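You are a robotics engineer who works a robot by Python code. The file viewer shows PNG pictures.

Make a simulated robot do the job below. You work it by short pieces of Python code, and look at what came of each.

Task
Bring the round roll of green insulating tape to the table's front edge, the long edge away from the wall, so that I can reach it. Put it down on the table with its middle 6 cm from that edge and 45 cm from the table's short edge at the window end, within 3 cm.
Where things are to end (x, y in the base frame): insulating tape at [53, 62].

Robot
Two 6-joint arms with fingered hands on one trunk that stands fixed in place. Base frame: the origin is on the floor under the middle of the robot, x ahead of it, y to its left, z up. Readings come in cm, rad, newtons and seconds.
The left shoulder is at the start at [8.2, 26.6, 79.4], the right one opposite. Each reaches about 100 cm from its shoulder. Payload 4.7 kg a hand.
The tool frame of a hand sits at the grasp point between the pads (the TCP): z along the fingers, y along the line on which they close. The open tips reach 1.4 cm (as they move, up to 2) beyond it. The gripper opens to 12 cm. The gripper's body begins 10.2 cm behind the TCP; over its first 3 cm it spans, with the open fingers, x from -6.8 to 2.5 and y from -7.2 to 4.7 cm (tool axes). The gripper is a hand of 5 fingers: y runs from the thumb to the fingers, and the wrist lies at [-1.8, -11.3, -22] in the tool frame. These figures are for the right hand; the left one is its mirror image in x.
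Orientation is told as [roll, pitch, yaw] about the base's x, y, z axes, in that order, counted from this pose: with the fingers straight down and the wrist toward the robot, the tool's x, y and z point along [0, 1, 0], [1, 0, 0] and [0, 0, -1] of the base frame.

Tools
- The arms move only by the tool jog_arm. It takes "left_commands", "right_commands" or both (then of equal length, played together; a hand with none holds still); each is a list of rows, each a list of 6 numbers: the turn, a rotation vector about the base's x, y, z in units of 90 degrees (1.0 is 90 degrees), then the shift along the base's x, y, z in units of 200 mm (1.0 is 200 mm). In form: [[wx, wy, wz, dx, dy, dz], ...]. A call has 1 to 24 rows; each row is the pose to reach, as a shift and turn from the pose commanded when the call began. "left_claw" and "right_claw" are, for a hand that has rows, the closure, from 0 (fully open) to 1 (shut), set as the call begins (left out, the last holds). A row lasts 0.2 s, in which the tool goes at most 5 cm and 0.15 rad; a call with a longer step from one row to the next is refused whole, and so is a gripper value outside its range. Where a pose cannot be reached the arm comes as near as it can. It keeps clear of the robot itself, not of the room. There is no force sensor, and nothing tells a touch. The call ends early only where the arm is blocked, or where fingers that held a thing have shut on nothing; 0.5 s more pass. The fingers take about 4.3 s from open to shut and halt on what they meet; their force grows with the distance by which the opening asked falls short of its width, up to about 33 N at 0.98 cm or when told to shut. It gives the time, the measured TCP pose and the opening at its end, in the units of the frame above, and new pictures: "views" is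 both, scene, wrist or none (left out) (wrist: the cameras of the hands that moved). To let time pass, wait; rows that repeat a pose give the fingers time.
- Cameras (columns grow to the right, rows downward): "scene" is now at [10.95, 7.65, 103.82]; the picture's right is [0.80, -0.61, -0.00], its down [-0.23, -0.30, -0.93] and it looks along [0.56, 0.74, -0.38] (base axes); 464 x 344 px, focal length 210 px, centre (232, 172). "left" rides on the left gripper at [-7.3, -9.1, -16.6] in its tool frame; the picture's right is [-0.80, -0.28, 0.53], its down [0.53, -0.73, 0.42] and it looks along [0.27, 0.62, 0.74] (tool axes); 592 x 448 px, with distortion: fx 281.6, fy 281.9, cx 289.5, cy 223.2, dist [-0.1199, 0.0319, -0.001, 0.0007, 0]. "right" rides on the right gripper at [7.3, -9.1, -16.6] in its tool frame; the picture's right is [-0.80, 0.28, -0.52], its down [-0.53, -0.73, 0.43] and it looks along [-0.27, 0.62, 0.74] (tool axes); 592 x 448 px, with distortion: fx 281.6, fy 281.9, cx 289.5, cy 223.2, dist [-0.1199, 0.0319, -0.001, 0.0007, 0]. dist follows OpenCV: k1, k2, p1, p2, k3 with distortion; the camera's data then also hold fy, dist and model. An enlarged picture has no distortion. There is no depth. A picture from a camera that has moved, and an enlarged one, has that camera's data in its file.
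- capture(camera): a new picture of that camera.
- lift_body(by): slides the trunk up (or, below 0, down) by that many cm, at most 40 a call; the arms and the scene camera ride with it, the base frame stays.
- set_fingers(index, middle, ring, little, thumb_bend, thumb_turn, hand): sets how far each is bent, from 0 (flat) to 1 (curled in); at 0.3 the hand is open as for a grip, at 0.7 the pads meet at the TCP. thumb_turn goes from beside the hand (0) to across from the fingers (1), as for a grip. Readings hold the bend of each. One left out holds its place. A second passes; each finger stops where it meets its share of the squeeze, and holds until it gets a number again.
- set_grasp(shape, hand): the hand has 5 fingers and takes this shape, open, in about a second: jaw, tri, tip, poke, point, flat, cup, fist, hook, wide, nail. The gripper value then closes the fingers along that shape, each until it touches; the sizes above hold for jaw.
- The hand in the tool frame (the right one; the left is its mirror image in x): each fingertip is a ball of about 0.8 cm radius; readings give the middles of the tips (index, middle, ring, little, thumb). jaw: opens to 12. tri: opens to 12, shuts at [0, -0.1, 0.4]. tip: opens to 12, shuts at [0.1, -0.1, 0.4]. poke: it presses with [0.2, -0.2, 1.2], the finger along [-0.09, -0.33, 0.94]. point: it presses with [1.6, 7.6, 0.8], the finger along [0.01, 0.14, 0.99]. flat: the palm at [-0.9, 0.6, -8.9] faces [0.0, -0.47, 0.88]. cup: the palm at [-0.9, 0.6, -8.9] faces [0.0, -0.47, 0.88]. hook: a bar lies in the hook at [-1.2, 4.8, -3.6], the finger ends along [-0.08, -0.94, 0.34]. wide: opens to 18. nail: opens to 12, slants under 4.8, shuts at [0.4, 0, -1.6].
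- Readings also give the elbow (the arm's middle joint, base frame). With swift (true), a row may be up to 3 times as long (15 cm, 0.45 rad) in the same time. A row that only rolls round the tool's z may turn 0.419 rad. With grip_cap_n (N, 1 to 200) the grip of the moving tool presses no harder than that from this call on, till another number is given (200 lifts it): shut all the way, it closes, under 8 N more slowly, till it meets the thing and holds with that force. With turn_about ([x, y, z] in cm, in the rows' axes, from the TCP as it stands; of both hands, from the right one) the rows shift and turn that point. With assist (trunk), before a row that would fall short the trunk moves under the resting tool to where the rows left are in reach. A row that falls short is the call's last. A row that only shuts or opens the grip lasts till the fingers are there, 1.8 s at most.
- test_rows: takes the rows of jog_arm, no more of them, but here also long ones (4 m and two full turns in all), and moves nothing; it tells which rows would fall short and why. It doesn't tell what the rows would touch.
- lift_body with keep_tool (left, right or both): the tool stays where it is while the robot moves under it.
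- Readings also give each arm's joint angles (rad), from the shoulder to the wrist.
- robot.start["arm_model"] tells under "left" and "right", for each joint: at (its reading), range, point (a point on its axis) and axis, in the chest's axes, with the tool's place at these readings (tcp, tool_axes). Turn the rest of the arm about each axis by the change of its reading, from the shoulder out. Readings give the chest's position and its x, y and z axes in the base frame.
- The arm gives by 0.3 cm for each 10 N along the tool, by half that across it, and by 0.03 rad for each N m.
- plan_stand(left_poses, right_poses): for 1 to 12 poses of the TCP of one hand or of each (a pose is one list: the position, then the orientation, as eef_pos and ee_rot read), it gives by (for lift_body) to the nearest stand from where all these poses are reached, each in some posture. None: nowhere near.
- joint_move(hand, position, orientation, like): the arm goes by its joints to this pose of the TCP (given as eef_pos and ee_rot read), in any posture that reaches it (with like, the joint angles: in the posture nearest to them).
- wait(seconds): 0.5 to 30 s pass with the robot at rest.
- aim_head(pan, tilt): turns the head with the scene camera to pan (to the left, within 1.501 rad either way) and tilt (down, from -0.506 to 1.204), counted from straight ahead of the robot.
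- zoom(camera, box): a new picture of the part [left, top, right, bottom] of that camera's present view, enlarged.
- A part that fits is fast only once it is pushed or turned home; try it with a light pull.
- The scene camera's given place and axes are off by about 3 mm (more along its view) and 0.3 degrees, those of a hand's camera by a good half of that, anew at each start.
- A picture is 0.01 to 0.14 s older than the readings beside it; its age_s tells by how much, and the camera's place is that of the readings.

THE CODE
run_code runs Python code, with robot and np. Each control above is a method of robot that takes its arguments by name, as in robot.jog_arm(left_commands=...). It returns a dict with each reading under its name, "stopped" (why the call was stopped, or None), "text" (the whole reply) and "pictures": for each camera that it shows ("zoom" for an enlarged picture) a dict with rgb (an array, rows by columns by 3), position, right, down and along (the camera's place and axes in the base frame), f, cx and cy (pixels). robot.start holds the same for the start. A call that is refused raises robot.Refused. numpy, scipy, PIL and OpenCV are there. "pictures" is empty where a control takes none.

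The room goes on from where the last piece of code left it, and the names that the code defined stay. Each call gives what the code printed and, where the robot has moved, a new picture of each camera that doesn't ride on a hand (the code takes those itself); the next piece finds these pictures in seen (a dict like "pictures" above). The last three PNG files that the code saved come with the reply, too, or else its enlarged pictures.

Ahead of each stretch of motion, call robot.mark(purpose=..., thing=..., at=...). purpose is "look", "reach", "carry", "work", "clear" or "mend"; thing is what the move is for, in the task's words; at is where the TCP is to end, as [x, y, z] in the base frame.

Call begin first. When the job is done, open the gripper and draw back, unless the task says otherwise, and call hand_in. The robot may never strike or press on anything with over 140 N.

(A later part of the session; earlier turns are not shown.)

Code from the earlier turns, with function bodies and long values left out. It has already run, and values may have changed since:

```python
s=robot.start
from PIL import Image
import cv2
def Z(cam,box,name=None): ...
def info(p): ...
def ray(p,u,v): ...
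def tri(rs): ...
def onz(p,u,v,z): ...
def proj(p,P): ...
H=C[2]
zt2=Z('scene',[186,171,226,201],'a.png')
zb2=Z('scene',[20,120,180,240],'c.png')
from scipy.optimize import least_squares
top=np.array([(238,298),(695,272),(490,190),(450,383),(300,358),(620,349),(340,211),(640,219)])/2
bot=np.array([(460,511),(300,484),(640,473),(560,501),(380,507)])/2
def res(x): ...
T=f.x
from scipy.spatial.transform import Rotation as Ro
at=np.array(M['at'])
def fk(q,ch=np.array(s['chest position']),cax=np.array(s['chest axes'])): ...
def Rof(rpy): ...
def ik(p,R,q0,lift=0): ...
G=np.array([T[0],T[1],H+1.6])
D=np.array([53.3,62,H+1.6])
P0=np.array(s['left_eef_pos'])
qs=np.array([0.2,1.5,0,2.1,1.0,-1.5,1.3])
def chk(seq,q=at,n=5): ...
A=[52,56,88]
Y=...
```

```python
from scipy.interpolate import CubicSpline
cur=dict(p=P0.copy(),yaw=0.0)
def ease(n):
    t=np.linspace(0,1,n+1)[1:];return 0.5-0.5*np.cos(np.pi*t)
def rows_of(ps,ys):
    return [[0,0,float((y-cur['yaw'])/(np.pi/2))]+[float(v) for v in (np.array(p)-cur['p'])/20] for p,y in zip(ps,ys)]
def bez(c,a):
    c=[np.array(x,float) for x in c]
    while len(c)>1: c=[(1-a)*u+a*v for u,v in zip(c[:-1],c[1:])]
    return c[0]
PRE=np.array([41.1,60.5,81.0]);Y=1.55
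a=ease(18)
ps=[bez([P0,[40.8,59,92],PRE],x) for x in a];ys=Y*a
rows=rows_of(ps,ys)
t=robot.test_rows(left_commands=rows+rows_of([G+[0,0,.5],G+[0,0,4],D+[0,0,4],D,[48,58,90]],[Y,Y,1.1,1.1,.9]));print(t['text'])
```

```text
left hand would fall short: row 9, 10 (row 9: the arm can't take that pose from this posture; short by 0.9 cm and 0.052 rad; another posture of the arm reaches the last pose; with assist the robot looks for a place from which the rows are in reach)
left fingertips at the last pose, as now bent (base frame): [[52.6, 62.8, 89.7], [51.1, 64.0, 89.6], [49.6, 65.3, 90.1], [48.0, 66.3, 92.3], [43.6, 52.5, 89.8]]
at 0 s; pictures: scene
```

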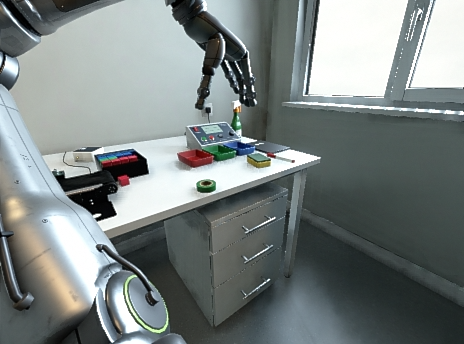

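```python
ps=[bez([P0,[42.5,55.5,91],PRE],x) for x in a];ys=Y*a
q=at
for p,y in zip(ps,ys):
    q,e,Pj=ik(p,Rof([0,0,y]),q);print(p,round(y,2),q,round(e,2))
rows=rows_of(ps,ys)
t=robot.test_rows(left_commands=rows+rows_of([G+[0,0,.5],G+[0,0,4],D+[0,0,4],D,[48,58,90]],[Y,Y,1.1,1.1,.9]));print(t['text'])
```

```text
[ 39.61  47.13 100.5 ] 0.01 [ 0.58  2.36  0.    1.8   2.26 -1.34  0.35] 0.0
[ 39.74  47.51 100.07] 0.05 [ 0.59  2.34  0.    1.81  2.23 -1.35  0.39] 0.0
[39.94 48.12 99.36] 0.1 [ 0.6   2.32  0.    1.83  2.17 -1.37  0.47] 0.0
[40.2  48.94 98.39] 0.18 [ 0.61  2.29  0.    1.86  2.1  -1.39  0.57] 0.0
[40.48 49.92 97.19] 0.28 [ 0.62  2.26  0.    1.89  2.02 -1.43  0.68] 0.0
[40.76 51.03 95.8 ] 0.39 [ 0.63  2.22  0.    1.92  1.93 -1.48  0.81] 0.0
[41.03 52.21 94.26] 0.51 [ 0.63  2.19  0.    1.96  1.85 -1.54  0.95] 0.0
[41.25 53.43 92.62] 0.64 [ 0.62  2.16  0.    1.99  1.78 -1.6   1.09] 0.0
[41.42 54.62 90.91] 0.77 [ 0.59  2.13  0.    2.02  1.71 -1.65  1.23] 0.0
[41.52 55.77 89.2 ] 0.91 [ 0.54  2.13  0.    2.04  1.67 -1.69  1.36] 0.0
[41.55 56.83 87.54] 1.04 [ 0.48  2.14  0.    2.05  1.64 -1.71  1.49] 0.0
[41.53 57.78 85.98] 1.16 [ 0.41  2.16  0.    2.06  1.63 -1.71  1.61] 0.0
[41.46 58.6  84.56] 1.27 [ 0.34  2.18  0.    2.06  1.63 -1.7   1.71] 0.0
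[41.37 59.28 83.33] 1.37 [ 0.28  2.2   0.    2.05  1.63 -1.7   1.81] 0.0
[41.27 59.81 82.34] 1.45 [ 0.22  2.22  0.    2.05  1.64 -1.69  1.88] 0.0
[41.18 60.2  81.6 ] 1.5 [ 0.18  2.23  0.    2.04  1.64 -1.68  1.93] 0.0
[41.12 60.42 81.15] 1.54 [ 0.16  2.24  0.    2.04  1.65 -1.68  1.96] 0.0
[41.1 60.5 81. ] 1.55 [ 0.15  2.24  0.    2.04  1.65 -1.68  1.97] 0.0
every row is in reach
left fingertips at the last pose, as now bent (base frame): [[52.6, 62.8, 89.7], [51.1, 64.0, 89.6], [49.6, 65.3, 90.1], [48.0, 66.3, 92.3], [43.6, 52.5, 89.8]]
at 0 s; pictures: scene
```

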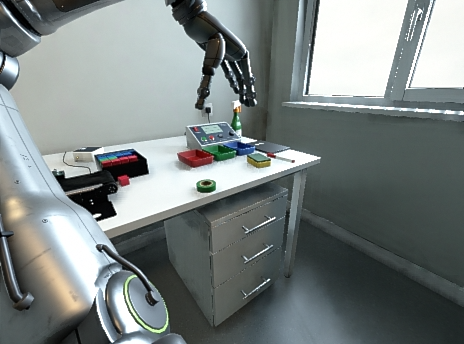

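```python
robot.mark(purpose='reach',thing='roll of green insulating tape',at=[41.1,60.6,75.5])
o=robot.set_grasp(shape='tri',hand='left');print(o['left_fingertips'],o['left_bend'])
def go(ps,ys,**k):
    o=robot.jog_arm(left_commands=rows_of(ps,ys),**k)
    cur['p']=np.array(ps[-1],float);cur['yaw']=float(ys[-1])
    print('stopped',o['stopped'])
    for n in('time_s','left_eef_pos','left_ee_rot','left_gripper_width','left_bend','left_fingertips','left_joint angles','left_elbow','chest position'): print(n,o.get(n))
    return o
o=go(ps,ys,left_claw=0.25,views='both')
Image.fromarray(o['pictures']['left']['rgb']).save('a.png')
u,v=proj(o['pictures']['left'],[T[0],T[1],H+1])
zw=Z('left',[int(u-80),int(v-60),int(u+80),int(v+60)],'b.png');print(info(zw))
```

```text
[[-1.06, 6.82, 0.41], [0.95, 6.79, 0.51], [3.01, -0.74, -6.29], [4.34, -1.13, -6.48], [0.0, -6.82, 0.18]] [0.31, 0.3, 0.93, 0.92, 0.31, 0.97]
stopped None
time_s 6.0
left_eef_pos [40.98, 60.27, 81.05]
left_ee_rot [0.0, 0.002, 1.552]
left_gripper_width 9.06
left_bend [0.4, 0.4, 0.95, 0.96, 0.39, 0.99]
left_fingertips [[-0.99, 5.3, 0.59], [0.97, 5.34, 0.56], [2.99, -0.89, -6.6], [4.37, -0.99, -7.37], [0.0, -5.48, 0.41]]
left_joint angles [0.176, 2.244, 0.0, 2.056, 1.662, -1.693, 1.986]
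left_elbow [7.84, 60.26, 106.03]
chest position [0.34, 0.1, 78.96]
{'position': array([47.92, 50.96, 97.72]), 'right': array([ 0.8 , -0.3 , -0.52]), 'down': array([-0.55, -0.72, -0.42]), 'along': array([-0.25,  0.62, -0.74]), 'f': 996.3, 'cx': 140.4, 'cy': -51.7, 'age_s': 0.025}
at 6 s; pictures: scene, a.png, b.png
```

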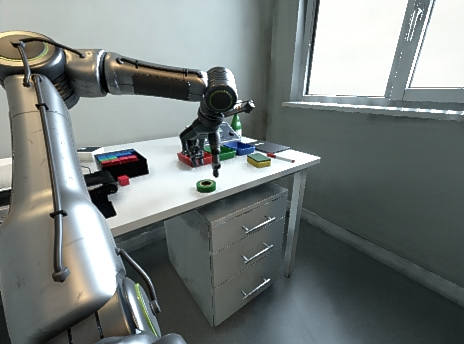

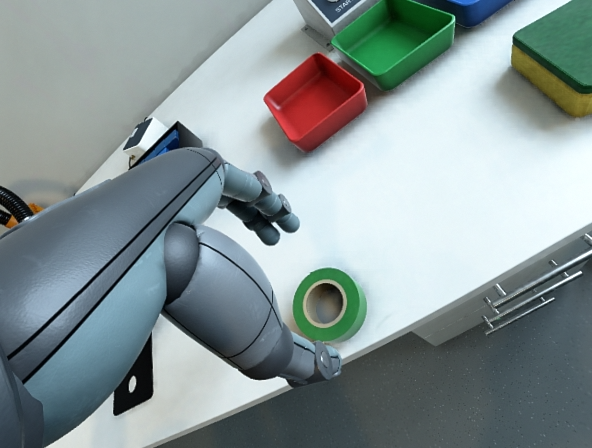

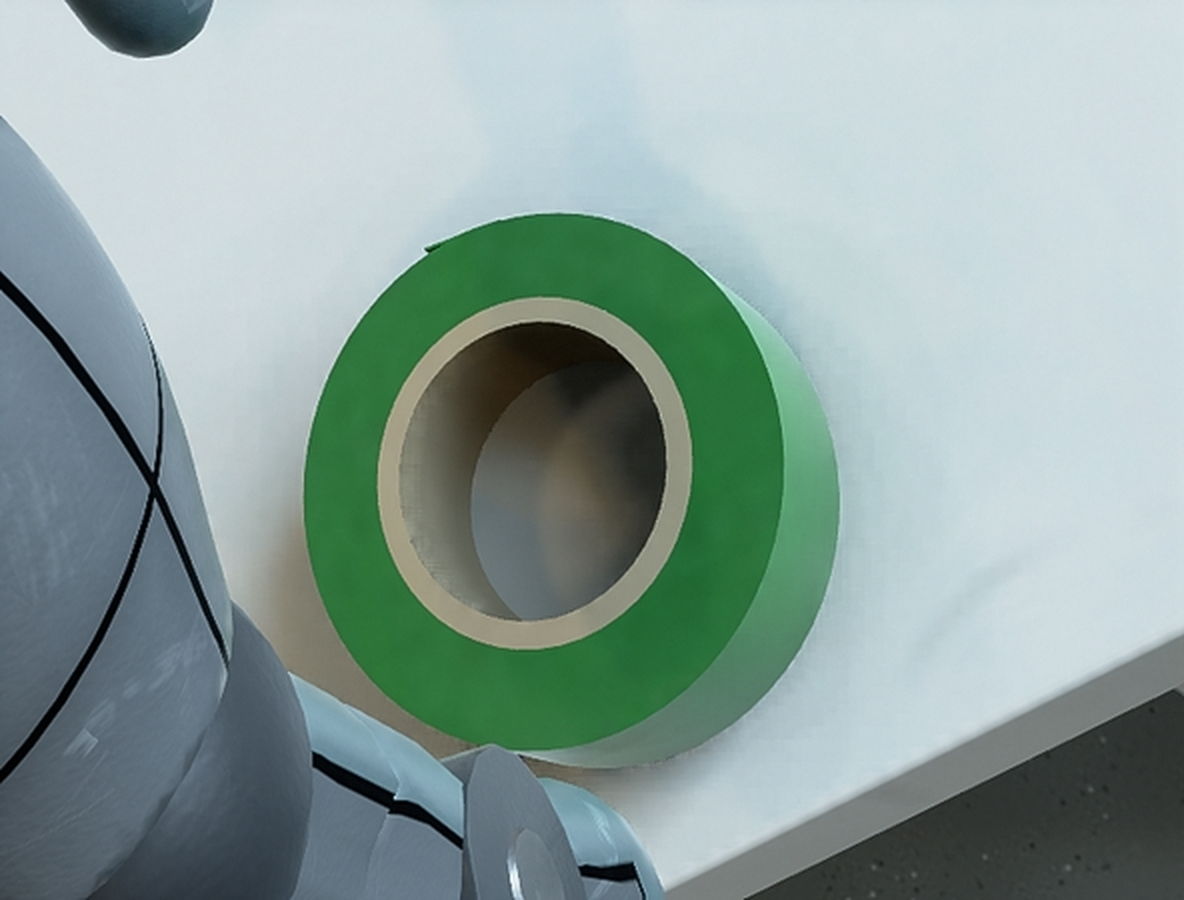

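```python
topw=np.array([(304,495),(560,213),(784,460),(540,750),(720,286),(380,325),(370,678),(700,675)])/2
botw=np.array([(839,500),(610,767),(790,660),(815,395),(710,737)])/2
def res2(x):
    r=[]
    for cam,tp,bt,w in((zt2,top,bot,.5),(zw,topw,botw,1)):
        r+=[w*(np.linalg.norm(onz(cam,u,v,x[4]+x[3])[:2]-x[:2])-x[2]) for u,v in tp]
        r+=[w*(np.linalg.norm(onz(cam,u,v,x[4])[:2]-x[:2])-x[2]) for u,v in bt]
    return r
f=least_squares(res2,[*T,H]);print(f.x,np.round(f.fun,2))
f1=least_squares(lambda x:res2([*x,H])[13:],T);print(f1.x,np.round(f1.fun,2))
print(onz(zw,670/2,886/2,H),onz(zw,1183/2,628/2,H))
print(tri([ray(zt2,467/2,282/2),ray(zw,534/2,470/2)]))
print(robot.capture(camera='left')['text'])
```

```text
[40.53 60.02  3.1   1.89 73.72] [-0.02  0.02 -0.02 -0.01 -0.04 -0.   -0.   -0.04 -0.02 -0.02  0.04  0.03 -0.01  0.1   0.09 -0.01  0.    0.05 -0.16  0.06 -0.03 -0.    0.   -0.03  0.   -0.02]
[40.39 60.19  3.17  1.85] [ 0.09  0.08 -0.02 -0.01  0.04 -0.18  0.05 -0.04  0.01 -0.   -0.02  0.01 -0.01]
[39.37 55.79 73.35] [45.92 55.82 73.35]
(array([40.55, 60.01, 75.61]), [np.float64(0.005159004341561122), np.float64(0.005159004341582837)])
taken
at 6 s; pictures: none, as the robot has not moved
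```

```python
GP=np.array([40.62,60.35,75.27])
robot.mark(purpose='reach',thing='roll of green insulating tape',at=[40.5,60.1,75.3])
a=ease(6)
o=go([bez([cur['p'],GP+[0,0,3],GP],x) for x in a],[Y]*6)
if o['stopped'] is None:
    o=go([GP],[Y],left_claw=1.0,grip_cap_n=12,views='both')
    Image.fromarray(o['pictures']['left']['rgb']).save('a.png')
zz=Z('scene',[166,150,246,210],'b.png')
```

```text
stopped None
time_s 7.6
left_eef_pos [40.52, 60.1, 75.7]
left_ee_rot [0.0, 0.001, 1.552]
left_gripper_width 9.06
left_bend [0.4, 0.4, 0.95, 0.96, 0.39, 0.99]
left_fingertips [[-0.99, 5.3, 0.59], [1.03, 5.3, 0.35], [2.99, -0.89, -6.6], [4.37, -0.99, -7.37], [0.0, -5.48, 0.41]]
left_joint angles [0.138, 2.129, 0.0, 2.157, 1.559, -1.717, 2.1]
left_elbow [9.06, 62.83, 101.85]
chest position [0.33, 0.09, 78.97]
stopped None
time_s 11.8
left_eef_pos [40.54, 60.06, 75.73]
left_ee_rot [0.0, 0.005, 1.55]
left_gripper_width 0.0
left_bend [0.71, 0.71, 0.95, 0.96, 0.7, 1.0]
left_fingertips [[-1.02, 0.33, 0.43], [1.0, 0.49, 0.44], [3.0, -0.92, -6.73], [4.3, -1.02, -7.35], [-0.01, -0.76, 0.48]]
left_joint angles [0.143, 2.126, 0.0, 2.154, 1.562, -1.719, 2.098]
left_elbow [8.9, 62.76, 101.83]
chest position [0.32, 0.07, 78.96]
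at 12 s; pictures: scene, a.png, b.png
```

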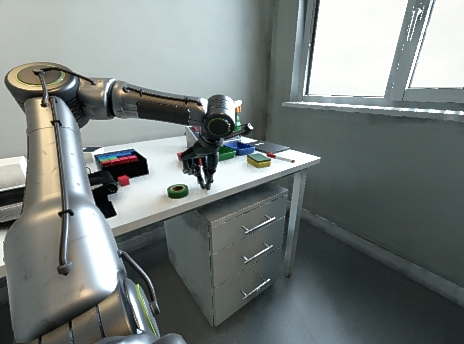

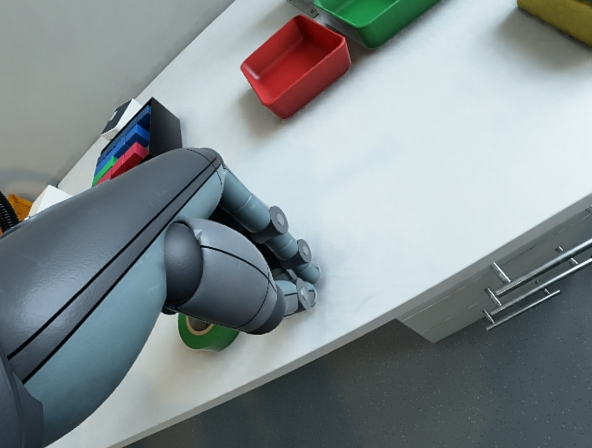

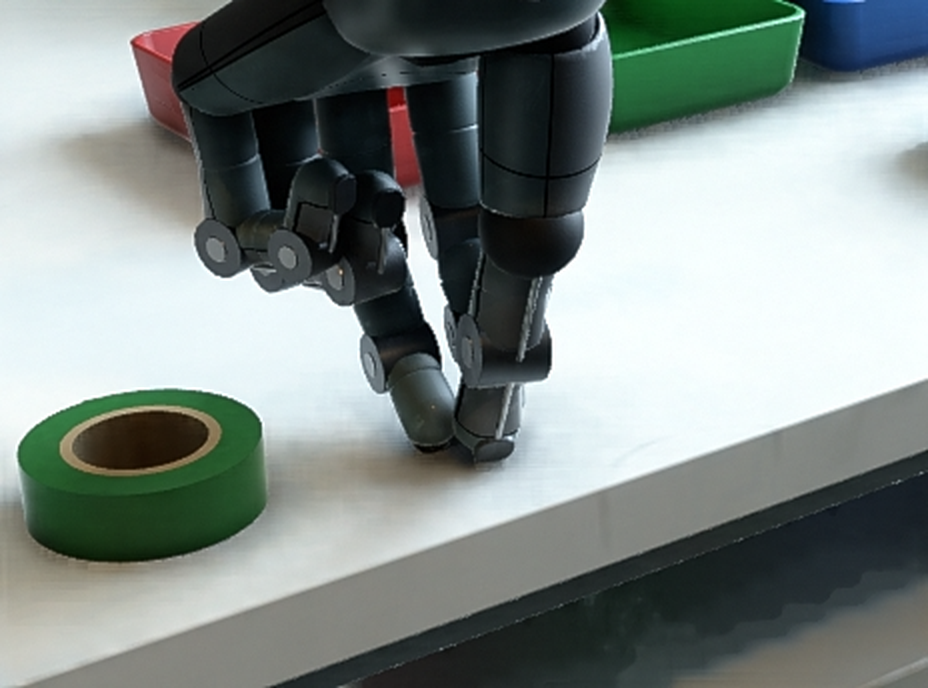

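```python
oc=o
def tips(o):
    R=Rof(o['left_ee_rot']);return np.array(o['left_eef_pos'])+np.array(o['left_fingertips'])@R.T
print(tips(oc))
def draw(z,Ps,name,r=0.8,sc=2):
    im=cv2.resize(z['rgb'],None,fx=sc,fy=sc,interpolation=cv2.INTER_CUBIC)
    im=(255*(im/255.)**0.7).astype(np.uint8)
    for P in Ps:
        u,v=proj(z,P)*sc;rr=r*z['f']/((P-z['position'])@z['along'])*sc
        cv2.circle(im,(int(u),int(v)),int(rr),(255,0,0),1);cv2.circle(im,(int(u),int(v)),2,(255,0,0),-1)
    Image.fromarray(im).save(name)
zf=Z('scene',[186,166,226,196]);draw(zf,tips(oc)[[0,1,4]],'a.png')
zg=Z('left',[250,240,350,315]);draw(zg,tips(oc)[[0,1,4]],'b.png')
zt3=Z('scene',[158,176,198,206],'c.png')
print(fk(np.array(oc['left_joint angles']))[0],fk(np.array([0.176, 2.244, 0.0, 2.056, 1.662, -1.693, 1.986]))[0])
```

```text
[[41.57 60.37 75.3 ]
 [39.55 60.57 75.29]
 [37.52 59.24 82.46]
 [36.22 59.17 83.09]
 [40.53 59.3  75.25]]
[40.43 59.77 75.74] [40.68 59.91 81.38]
at 12 s; pictures: a.png, b.png, c.png
```

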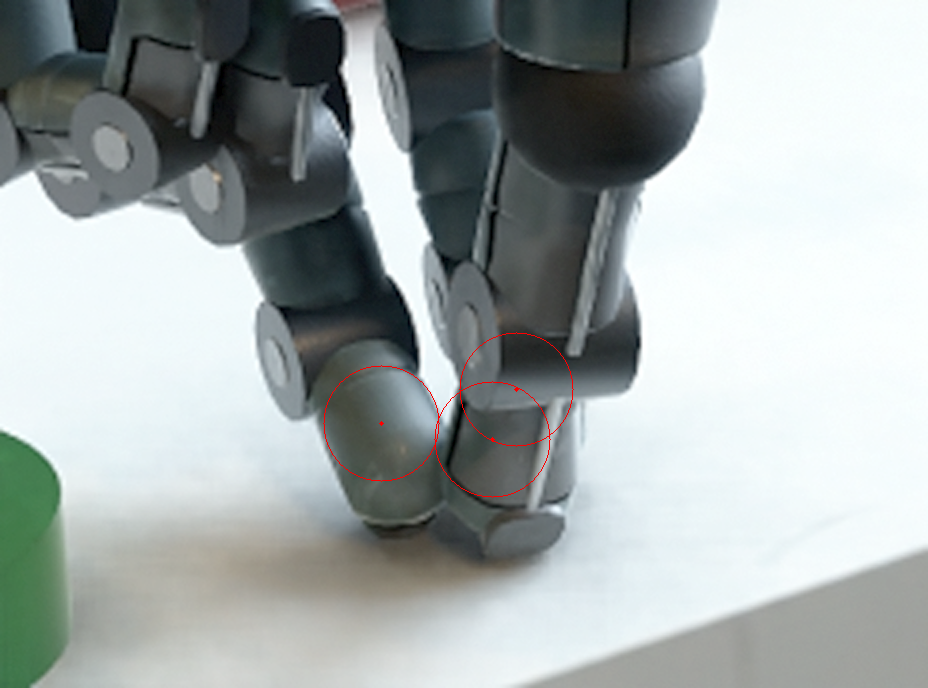

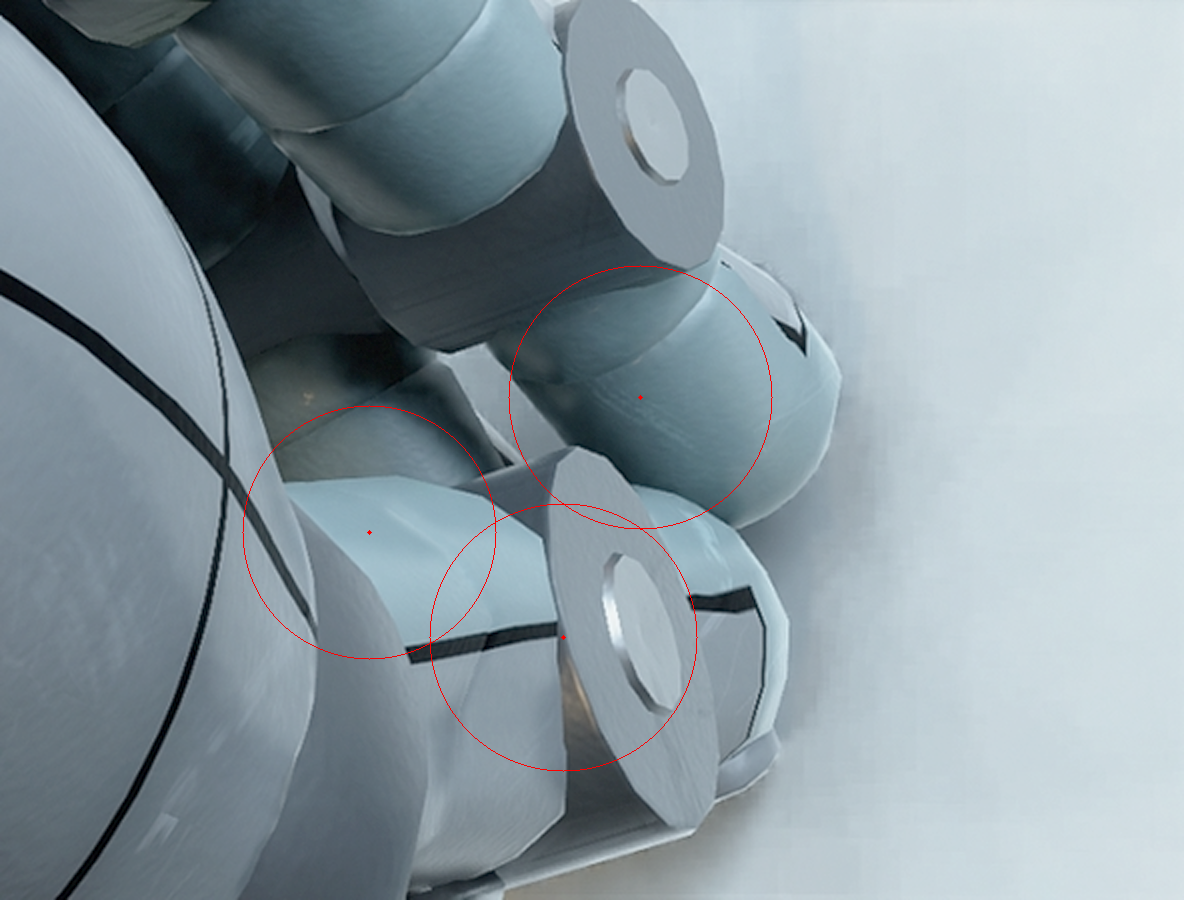

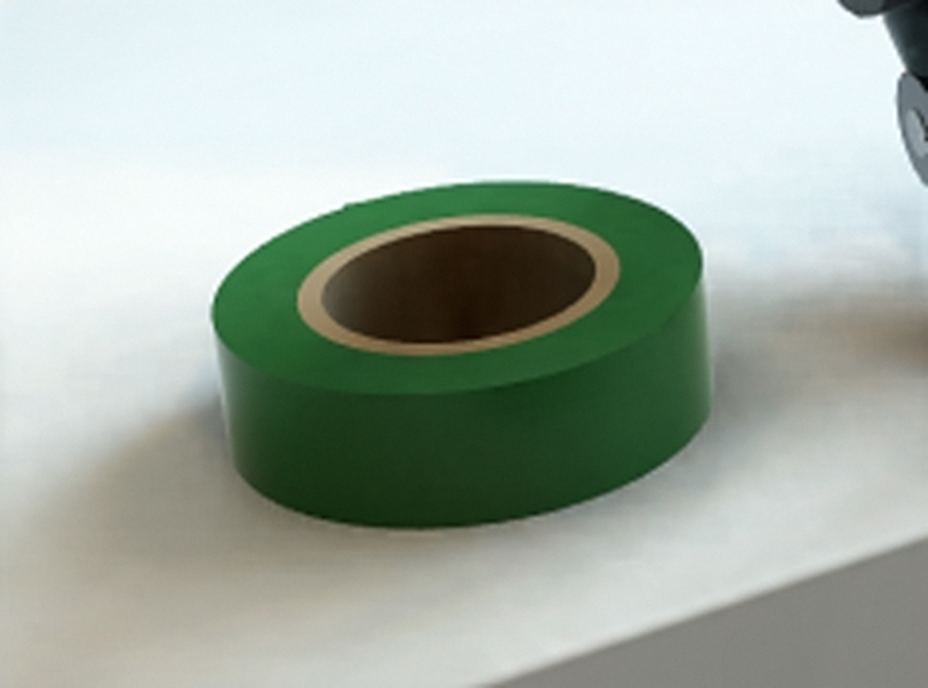

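```python
H=73.72
top3=np.array([(212,315),(703,260),(520,181),(400,394),(280,376),(620,345),(300,229),(650,206)])/2
bot3=np.array([(420,528),(290,507),(650,472),(560,509)])/2
def fit(cam,tp,bt):
    def r(x): return [np.linalg.norm(onz(cam,u,v,H+1.89)[:2]-x[:2])-x[2] for u,v in tp]+[np.linalg.norm(onz(cam,u,v,H)[:2]-x[:2])-x[2] for u,v in bt]
    f=least_squares(r,[*onz(cam,*np.mean(tp,0),H+1.89)[:2],3]);print(f.x,np.round(f.fun,2));return f.x
T2=fit(zt3,top3,bot3)
zw2=Z('left',[160,290,260,365],'a.png')
G2=np.array([T2[0],T2[1],76.0])
qn=np.array(oc['left_joint angles'])
for lift in(0,10,20,30,40,50):
  for yaw in(0,.4,.8,1.2,1.6,1.8,2.0,2.2,2.4,2.6):
    for nm,q0 in(('hi',qn+[0,.2,0,0,0,0,0]),('lo',[-.3,1.1,0,2.1,.5,-1.2,1.2])):
        q,e,Pj=ik(G2,Rof([0,0,yaw]),q0,lift)
        if e<.5: print(lift,yaw,nm,q,round(e,2),Pj[3])
```

```text
[32.08 62.09  3.06] [ 0.05  0.03  0.03 -0.01 -0.01 -0.07 -0.06 -0.01 -0.    0.01  0.03  0.02]
10 2.4 hi [-0.02  1.92  0.    2.14  1.72 -2.01  2.92] 0.21 [ 10.29  66.69 103.62]
10 2.4 lo [-0.02  1.92  0.    2.14  1.72 -2.01  2.92] 0.21 [ 10.29  66.69 103.62]
10 2.6 hi [-0.19  2.1   0.    2.06  1.88 -1.8   3.  ] 0.03 [ 11.67  63.67 109.8 ]
10 2.6 lo [-0.19  2.1   0.    2.06  1.88 -1.8   3.  ] 0.03 [ 11.67  63.67 109.8 ]
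20 2.0 hi [-0.2   1.76  0.    2.31  1.31 -1.89  2.69] 0.0 [  8.91  68.63 106.68]
20 2.0 lo [-0.2   1.76  0.    2.31  1.31 -1.89  2.69] 0.0 [  8.91  68.63 106.68]
20 2.2 hi [-0.12  1.68  0.    2.25  1.39 -2.01  2.82] 0.49 [  9.06  69.1  103.47]
20 2.2 lo [-0.12  1.68  0.    2.25  1.39 -2.01  2.82] 0.49 [  9.06  69.1  103.47]
20 2.6 hi [-0.68  2.37  0.    2.06  1.9  -1.25  3.  ] 0.03 [ 20.95  58.17 123.81]
30 1.2 hi [-0.77  1.92  0.    2.39  0.6  -1.21  2.4 ] 0.04 [  9.29  67.35 121.49]
30 1.2 lo [-0.77  1.92  0.    2.39  0.6  -1.21  2.4 ] 0.04 [  9.29  67.35 121.49]
30 1.6 hi [-0.32  1.43  0.    2.36  0.78 -1.87  2.25] 0.0 [  3.81  68.86 103.08]
30 1.6 lo [-0.32  1.43  0.    2.36  0.78 -1.87  2.25] 0.0 [  3.81  68.86 103.08]
30 1.8 hi [-0.24  1.37  0.    2.32  0.85 -2.01  2.37] 0.35 [  4.91  68.46 100.38]
30 1.8 lo [-0.24  1.37  0.    2.32  0.85 -2.01  2.37] 0.35 [  4.91  68.46 100.38]
40 0 hi [-0.84  1.55  0.    2.03  0.5  -0.29  0.97] 0.0 [ -2.53  68.42 120.65]
40 0 lo [-0.84  1.55  0.    2.03  0.5  -0.29  0.97] 0.0 [ -2.53  68.42 120.65]
40 0.4 hi [-0.77  1.46  0.    2.16  0.32 -0.69  1.4 ] 0.0 [ -4.11  68.05 117.27]
40 0.4 lo [-0.77  1.46  0.    2.16  0.32 -0.69  1.4 ] 0.0 [ -4.11  68.05 117.27]
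40 0.8 hi [-0.63  1.31  0.    2.24  0.35 -1.13  1.57] 0.0 [ -4.99  66.95 110.59]
40 0.8 lo [-0.63  1.31  0.    2.24  0.35 -1.13  1.57] 0.0 [ -4.99  66.95 110.59]
40 1.2 hi [-0.45  1.15  0.    2.26  0.36 -1.56  1.73] 0.0 [ -3.41  65.02 103.08]
40 1.2 lo [-0.45  1.15  0.    2.26  0.36 -1.56  1.73] 0.0 [ -3.41  65.02 103.08]
40 1.6 hi [-0.29  1.02  0.    2.22  0.38 -1.92  1.93] 0.0 [ 0.22 62.91 97.34]
40 1.6 lo [-0.29  1.02  0.    2.22  0.38 -1.92  1.93] 0.0 [ 0.22 62.91 97.34]
50 0 hi [-0.6   1.11  0.    1.85  0.91 -0.49  0.17] 0.0 [ -8.19  63.65 113.4 ]
50 0 lo [-0.6   1.11  0.    1.85  0.91 -0.49  0.17] 0.0 [ -8.19  63.65 113.4 ]
50 0.4 hi [-0.59  1.03  0.    1.97  0.41 -0.73  0.88] 0.0 [ -9.08  62.09 110.86]
50 0.4 lo [-0.59  1.03  0.    1.97  0.41 -0.73  0.88] 0.0 [ -9.08  62.09 110.86]
50 0.8 hi [-0.52  0.93  0.    2.04  0.22 -1.09  1.24] 0.0 [ -8.36  59.91 106.65]
50 0.8 lo [-0.52  0.93  0.    2.04  0.22 -1.09  1.24] 0.0 [ -8.36  59.91 106.65]
50 1.2 hi [-0.42  0.83  0.    2.06  0.13 -1.44  1.5 ] 0.0 [ -5.75  57.54 102.17]
50 1.2 lo [-0.42  0.83  0.    2.06  0.13 -1.44  1.5 ] 0.0 [ -5.75  57.54 102.17]
50 1.6 hi [-0.3   0.76  0.    2.02  0.1  -1.76  1.74] 0.0 [-1.74 55.75 98.85]
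50 1.6 lo [-0.3   0.76  0.    2.02  0.1  -1.76  1.74] 0.0 [-1.74 55.75 98.85]
50 1.8 hi [-0.24  0.74  0.    1.99  0.11 -1.89  1.88] 0.0 [ 0.47 55.25 97.85]
50 1.8 lo [-0.24  0.74  0.    1.99  0.11 -1.89  1.88] 0.0 [ 0.47 55.25 97.85]
50 2.0 hi [-0.19  0.73  0.    1.94  0.15 -2.01  2.03] 0.02 [ 2.64 55.06 97.32]
50 2.0 lo [-0.19  0.73  0.    1.94  0.15 -2.01  2.03] 0.02 [ 2.64 55.06 97.32]
at 12 s; pictures: a.png
```

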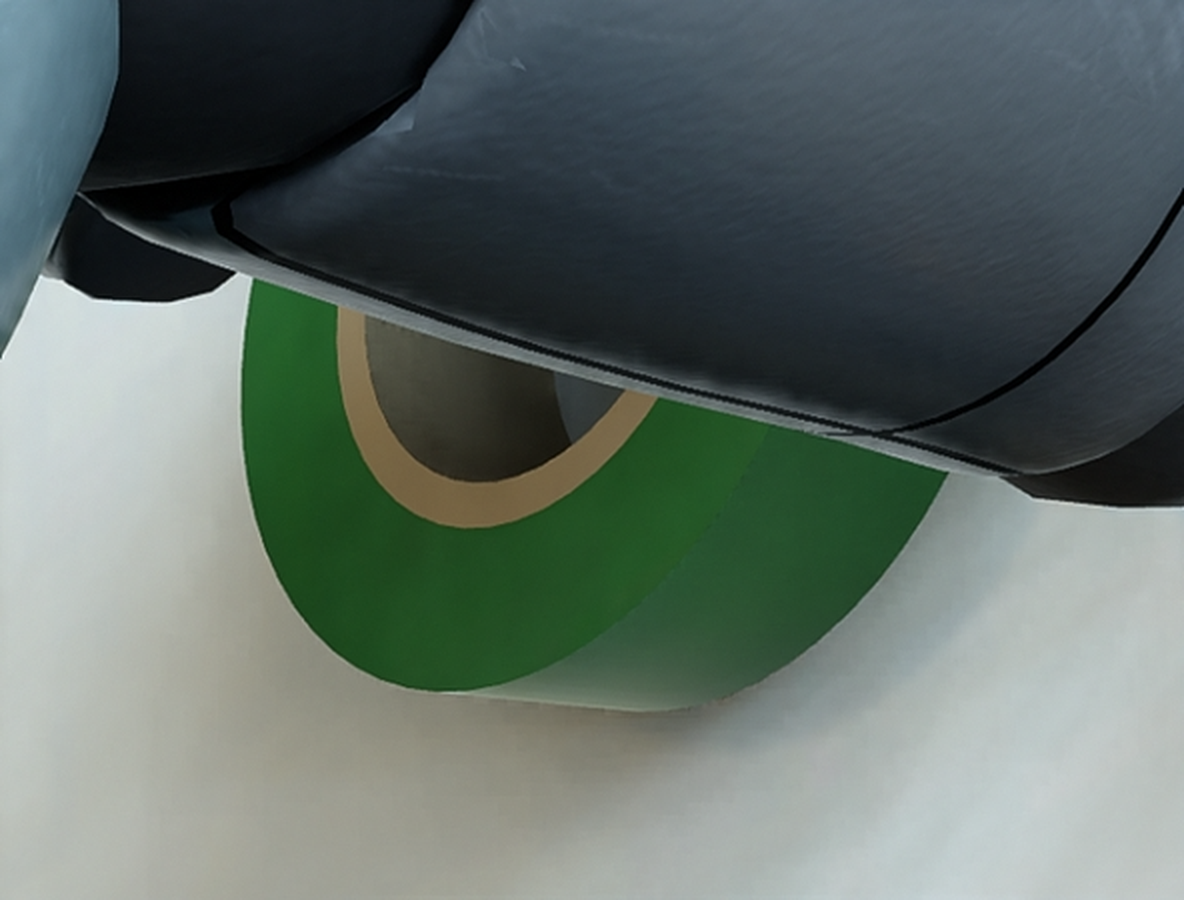

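```python
T2w=fit(zw2,np.array([(252,285),(241,400),(270,570),(350,663),(450,691),(600,636),(700,540),(765,432)])/2,np.array([(650,712),(800,660),(945,478),(880,580)])/2)
def Rt(yaw,ty,tx=0): # lean about tool y (ty) and tool x (tx)
    return Rof([0,0,yaw])@Ro.from_rotvec([tx,ty,0]).as_matrix()
tp=np.array([[-1,3.8,1.1],[1,3.8,1.1],[0,-3.9,1.1]])
for lift in(0,10,20,25):
  for yaw in(1.4,1.6,1.8,2.0,2.2):
    for ty in np.arange(0,0.6,0.02):
        R=Rt(yaw,ty);q,e,Pj=ik(G2,R,qn+[0,.2,0,0,0,0,0],lift)
        if e<.02 and q[1]>2.1:
            print(lift,yaw,round(ty,2),q,Pj[3],(tp@R.T)[:,2]);break
```

```text
[31.92 62.24  3.15] [-0.   -0.    0.02 -0.01 -0.02 -0.02 -0.   -0.03 -0.01  0.04  0.01  0.02]
0 1.4 0.5 [ 0.08  2.13  0.    2.14  1.6  -1.97  1.69] [  9.61  62.64 101.97] [-1.44 -0.49 -0.97]
0 1.6 0.42 [ 0.08  2.12  0.    2.08  1.67 -2.01  1.87] [  9.64  62.93 101.49] [-1.41 -0.6  -1.  ]
0 1.8 0.38 [ 0.01  2.17  0.    2.02  1.76 -1.98  2.02] [ 10.15  61.91 102.99] [-1.39 -0.65 -1.02]
0 2.0 0.32 [ 0.    2.16  0.    1.97  1.84 -2.01  2.2 ] [ 10.27  62.03 102.8 ] [-1.36 -0.73 -1.04]
0 2.2 0.3 [-0.06  2.19  0.    1.9   1.93 -2.    2.34] [ 10.93  61.33 103.68] [-1.35 -0.76 -1.05]
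10 1.4 0.46 [-0.2   2.14  0.    2.24  1.49 -1.72  1.9 ] [ 12.12  62.68 111.36] [-1.43 -0.54 -0.99]
10 1.6 0.38 [-0.17  2.1   0.    2.19  1.56 -1.77  2.05] [ 11.58  63.53 110.07] [-1.39 -0.65 -1.02]
10 1.8 0.32 [-0.19  2.11  0.    2.14  1.64 -1.78  2.21] [ 11.73  63.39 110.29] [-1.36 -0.73 -1.04]
10 2.0 0.26 [-0.19  2.11  0.    2.1   1.72 -1.79  2.37] [ 11.77  63.42 110.21] [-1.32 -0.81 -1.06]
10 2.2 0.2 [-0.2   2.11  0.    2.06  1.79 -1.8   2.55] [ 11.82  63.45 110.15] [-1.28 -0.88 -1.08]
at 12 s; pictures: none, as the robot has not moved
```

```python
za=Z('scene',[0,90,160,260],'a.png');zb3=Z('left',[0,80,220,260],'b.png')
print(ray(za,10,150), ray(oc['pictures']['left'],15,205))
q1,e,_=ik(np.array([40.5,60,80]),Rof([0,0,1.55]),qn,0);print(q1,e)
for yaw in(.9,1.0,1.1,1.2):
  for z in(76,79,82):
    q2,e,Pj=ik(np.array([32,62.15,z]),Rof([0,0,yaw]),[-.5,1.2,0,2.2,.4,-1.4,1.6],40);print(yaw,z,q2,round(e,2),Pj[3])
q2,e,Pj=ik(np.array([32.3,62.1,81.5]),Rof([0,0,1.1]),[-.5,1.2,0,2.2,.4,-1.4,1.6],40)
for x in np.linspace(0,1,11):
    p,A,Pj=fk(q1*(1-x)+q2*x,np.array(s['chest position'])+[0,0,40]);print(p,A[:,2],Pj[3])
chk([([32,62.15,76],1.1,40),([34,62.1,79.5],1.05,40),([53.2,62,79],.6,40),([53.2,62,76],.6,40),([52,58,90],.6,40)],q=q2,n=3)
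```

```text
(array([ 10.97,   7.63, 103.82]), array([-0.2 ,  0.95, -0.23])) (array([47.72, 50.9 , 92.05]), array([-0.73,  0.68, -0.1 ]))
[ 0.18  2.2   0.    2.08  1.63 -1.71  2.01] 2.6054907074191712e-14
0.9 76 [-0.59  1.27  0.    2.25  0.35 -1.24  1.61] 0.0 [ -4.88  66.57 108.84]
0.9 79 [-0.64  1.43  0.    2.3   0.4  -1.2   1.76] 0.0 [ -2.55  68.24 115.2 ]
0.9 82 [-0.77  1.69  0.    2.33  0.4  -1.1   2.02] 0.0 [  2.46  68.81 124.55]
1.0 76 [-0.54  1.23  0.    2.26  0.36 -1.35  1.65] 0.0 [ -4.58  66.11 106.92]
1.0 79 [-0.59  1.38  0.    2.31  0.42 -1.32  1.78] 0.0 [ -2.63  67.93 112.81]
1.0 82 [-0.67  1.59  0.    2.34  0.46 -1.24  1.97] 0.0 [  0.89  68.96 120.95]
1.1 76 [-0.5   1.19  0.    2.26  0.36 -1.46  1.69] 0.0 [ -4.1   65.6  105.04]
1.1 79 [-0.53  1.33  0.    2.31  0.44 -1.44  1.81] 0.0 [ -2.47  67.54 110.49]
1.1 82 [-0.6   1.52  0.    2.35  0.51 -1.37  1.96] 0.0 [  0.17  68.88 117.73]
1.2 76 [-0.46  1.15  0.    2.26  0.36 -1.56  1.73] 0.0 [ -3.47  65.07 103.24]
1.2 79 [-0.48  1.28  0.    2.31  0.45 -1.55  1.84] 0.0 [ -2.07  67.09 108.27]
1.2 82 [-0.52  1.45  0.    2.35  0.54 -1.5   1.97] 0.0 [ -0.02  68.65 114.78]
[ 40.5  60.  120. ] [ 0. -0. -1.] [  8.16  60.86 144.65]
[ 41.41  61.51 115.63] [-0.02  0.02 -1.  ] [  9.37  62.66 141.95]
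[ 41.89  62.71 111.19] [-0.04  0.03 -1.  ] [ 10.13  64.3  139.04]
[ 41.95  63.59 106.76] [-0.05  0.04 -1.  ] [ 10.41  65.74 135.97]
[ 41.59  64.17 102.39] [-0.05  0.04 -1.  ] [ 10.2   66.96 132.81]
[40.84 64.43 98.18] [-0.06  0.04 -1.  ] [  9.52  67.95 129.64]
[39.71 64.42 94.18] [-0.05  0.03 -1.  ] [  8.36  68.68 126.51]
[38.25 64.14 90.46] [-0.04  0.03 -1.  ] [  6.76  69.13 123.5 ]
[36.5  63.64 87.08] [-0.03  0.02 -1.  ] [  4.74  69.29 120.66]
[34.5  62.95 84.08] [-0.02  0.01 -1.  ] [  2.34  69.14 118.04]
[32.3 62.1 81.5] [ 0. -0. -1.] [ -0.39  68.68 115.71]
[32.67 62.13 77.17] 1.08 40 [-0.49  1.23  0.    2.27  0.39 -1.45  1.7 ] 0.0 [ -3.22  66.33 106.54]
[33.33 62.12 78.33] 1.07 40 [-0.49  1.28  0.    2.28  0.43 -1.44  1.72] 0.0 [ -2.32  67.   108.14]
[34.  62.1 79.5] 1.05 40 [-0.48  1.32  0.    2.29  0.46 -1.43  1.73] 0.0 [ -1.41  67.61 109.83]

[40.4  62.07 79.33] 0.9 40 [-0.3   1.22  0.    2.18  0.49 -1.41  1.44] 0.0 [  1.71  66.52 104.47]
[46.8  62.03 79.17] 0.75 40 [-0.14  1.12  0.    2.04  0.52 -1.37  1.17] 0.0 [  5.91  64.99 100.13]
[53.2 62.  79. ] 0.6 40 [ 0.02  1.03  0.    1.88  0.56 -1.33  0.89] 0.0 [10.88 63.1  96.97]

[53.2 62.  78. ] 0.6 40 [ 0.01  1.01  0.    1.87  0.54 -1.31  0.88] 0.0 [10.77 62.63 96.18]
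[53.2 62.  77. ] 0.6 40 [ 0.01  0.99  0.    1.85  0.52 -1.3   0.87] 0.0 [10.66 62.14 95.42]
[53.2 62.  76. ] 0.6 40 [ 0.01  0.96  0.    1.84  0.51 -1.29  0.85] 0.0 [10.56 61.65 94.68]

[52.8  60.67 80.67] 0.6 40 [ 0.02  1.05  0.    1.94  0.57 -1.38  0.93] 0.0 [11.   63.52 97.69]
[52.4  59.33 85.33] 0.6 40 [ 0.05  1.14  0.    2.03  0.65 -1.45  1.01] 0.0 [ 11.73  65.24 101.17]
[52. 58. 90.] 0.6 40 [ 0.09  1.23  0.    2.1   0.74 -1.52  1.08] 0.0 [ 12.66  66.7  105.06]
at 12 s; pictures: a.png, b.png
```

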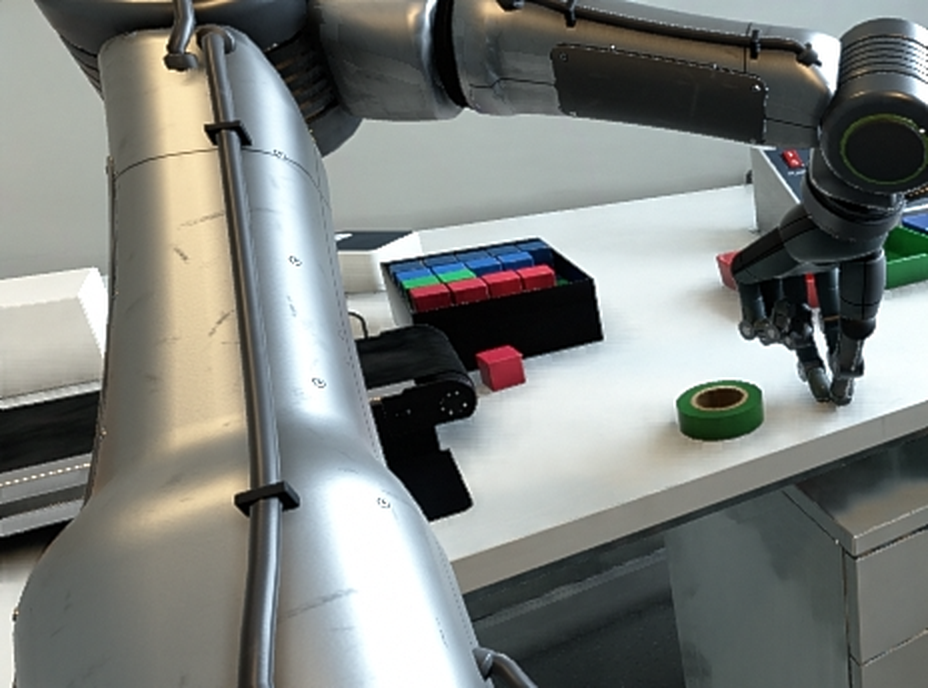

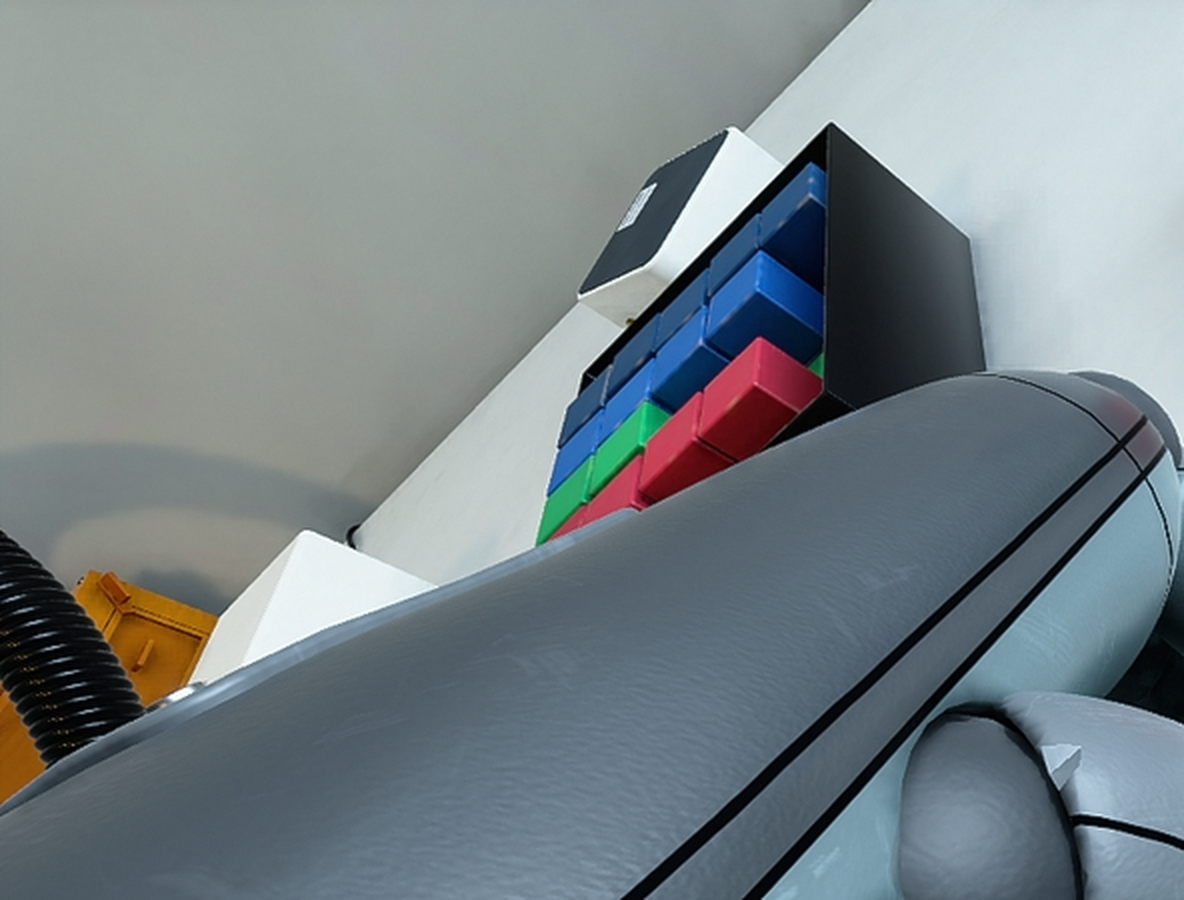

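```python
robot.mark(purpose='mend',thing='roll of green insulating tape',at=[40.5,60.1,118.5])
p0=cur['p'].copy()
o=go([p0+[0,0,d] for d in(1.0,2.2,3.0,3.3)],[Y]*4,left_claw=0.27)
o=robot.lift_body(by=40);print(o['text'])
```

```text
stopped None
time_s 13.1
left_eef_pos [40.59, 60.15, 78.69]
left_ee_rot [-0.001, 0.003, 1.55]
left_gripper_width 8.72
left_bend [0.41, 0.41, 0.95, 0.96, 0.41, 0.99]
left_fingertips [[-1.06, 5.19, 0.5], [1.01, 5.29, 0.41], [3.07, -0.88, -6.61], [4.36, -1.04, -7.35], [0.01, -5.3, 0.43]]
left_joint angles [0.19, 2.171, 0.0, 2.108, 1.613, -1.738, 2.037]
left_elbow [7.86, 61.69, 103.71]
chest position [0.34, 0.09, 78.96]
time_s: 18.3
left_eef_pos: [40.41, 60.22, 118.61]
left_ee_rot: [-0.001, 0.003, 1.55]
left_gripper_width: 8.72
left_shape: tri
left_bend: [0.41, 0.41, 0.95, 0.96, 0.41, 0.99]
left_fingertips: [[-1.06, 5.19, 0.5], [1.01, 5.29, 0.41], [3.07, -0.88, -6.61], [4.36, -1.04, -7.35], [0.01, -5.3, 0.43]]
left_joint angles: [0.197, 2.164, 0.0, 2.112, 1.611, -1.747, 2.039]
left_elbow: [8.11, 61.52, 143.65]
right_eef_pos: [70.37, 9.39, 142.06]
right_ee_rot: [-0.001, 0.002, 0.0]
right_gripper_width: 12.0
right_shape: jaw
right_bend: [0.3, 0.3, 0.3, 0.3, 0.3, 0.97]
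right_fingertips: [[0.74, 6.81, 0.4], [-1.32, 6.8, 0.5], [-3.36, 6.91, -0.04], [-5.01, 6.75, -2.22], [0.02, -6.97, 0.27]]
right_joint angles: [2.042, 0.024, 0.0, 0.714, 0.195, -2.023, 0.545]
right_elbow: [44.08, -8.27, 139.12]
trunk travel left (down, up): [-66.7, 27.3]
chest position: [0.25, 0.37, 119.01]
chest axes: [[1.0, 0.0, -0.0035], [0.0, 1.0, -0.0028], [0.0035, 0.0028, 1.0]]
head pan, tilt: [0.922, 0.384]
at 18 s; pictures: scene
```

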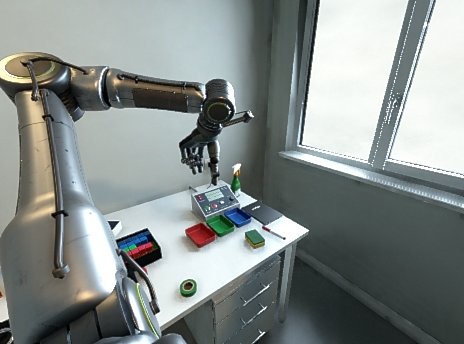

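```python
l=robot.capture(camera='left')['pictures']['left'];Image.fromarray(l['rgb']).resize((1184,896)).save('a.png')
zq=Z('scene',[0,180,220,344],'b.png')
zh=Z('scene',[160,115,260,190]);draw(zh,tips(o)[[0,1,4]],'c.png')
print(proj(l,np.array([[0,62,82],[-10,70,82],[32,62,75]])))
```

```text
[[229.53 407.79]
 [194.4  385.89]
 [368.06 351.06]]
at 18 s; pictures: a.png, b.png, c.png
```

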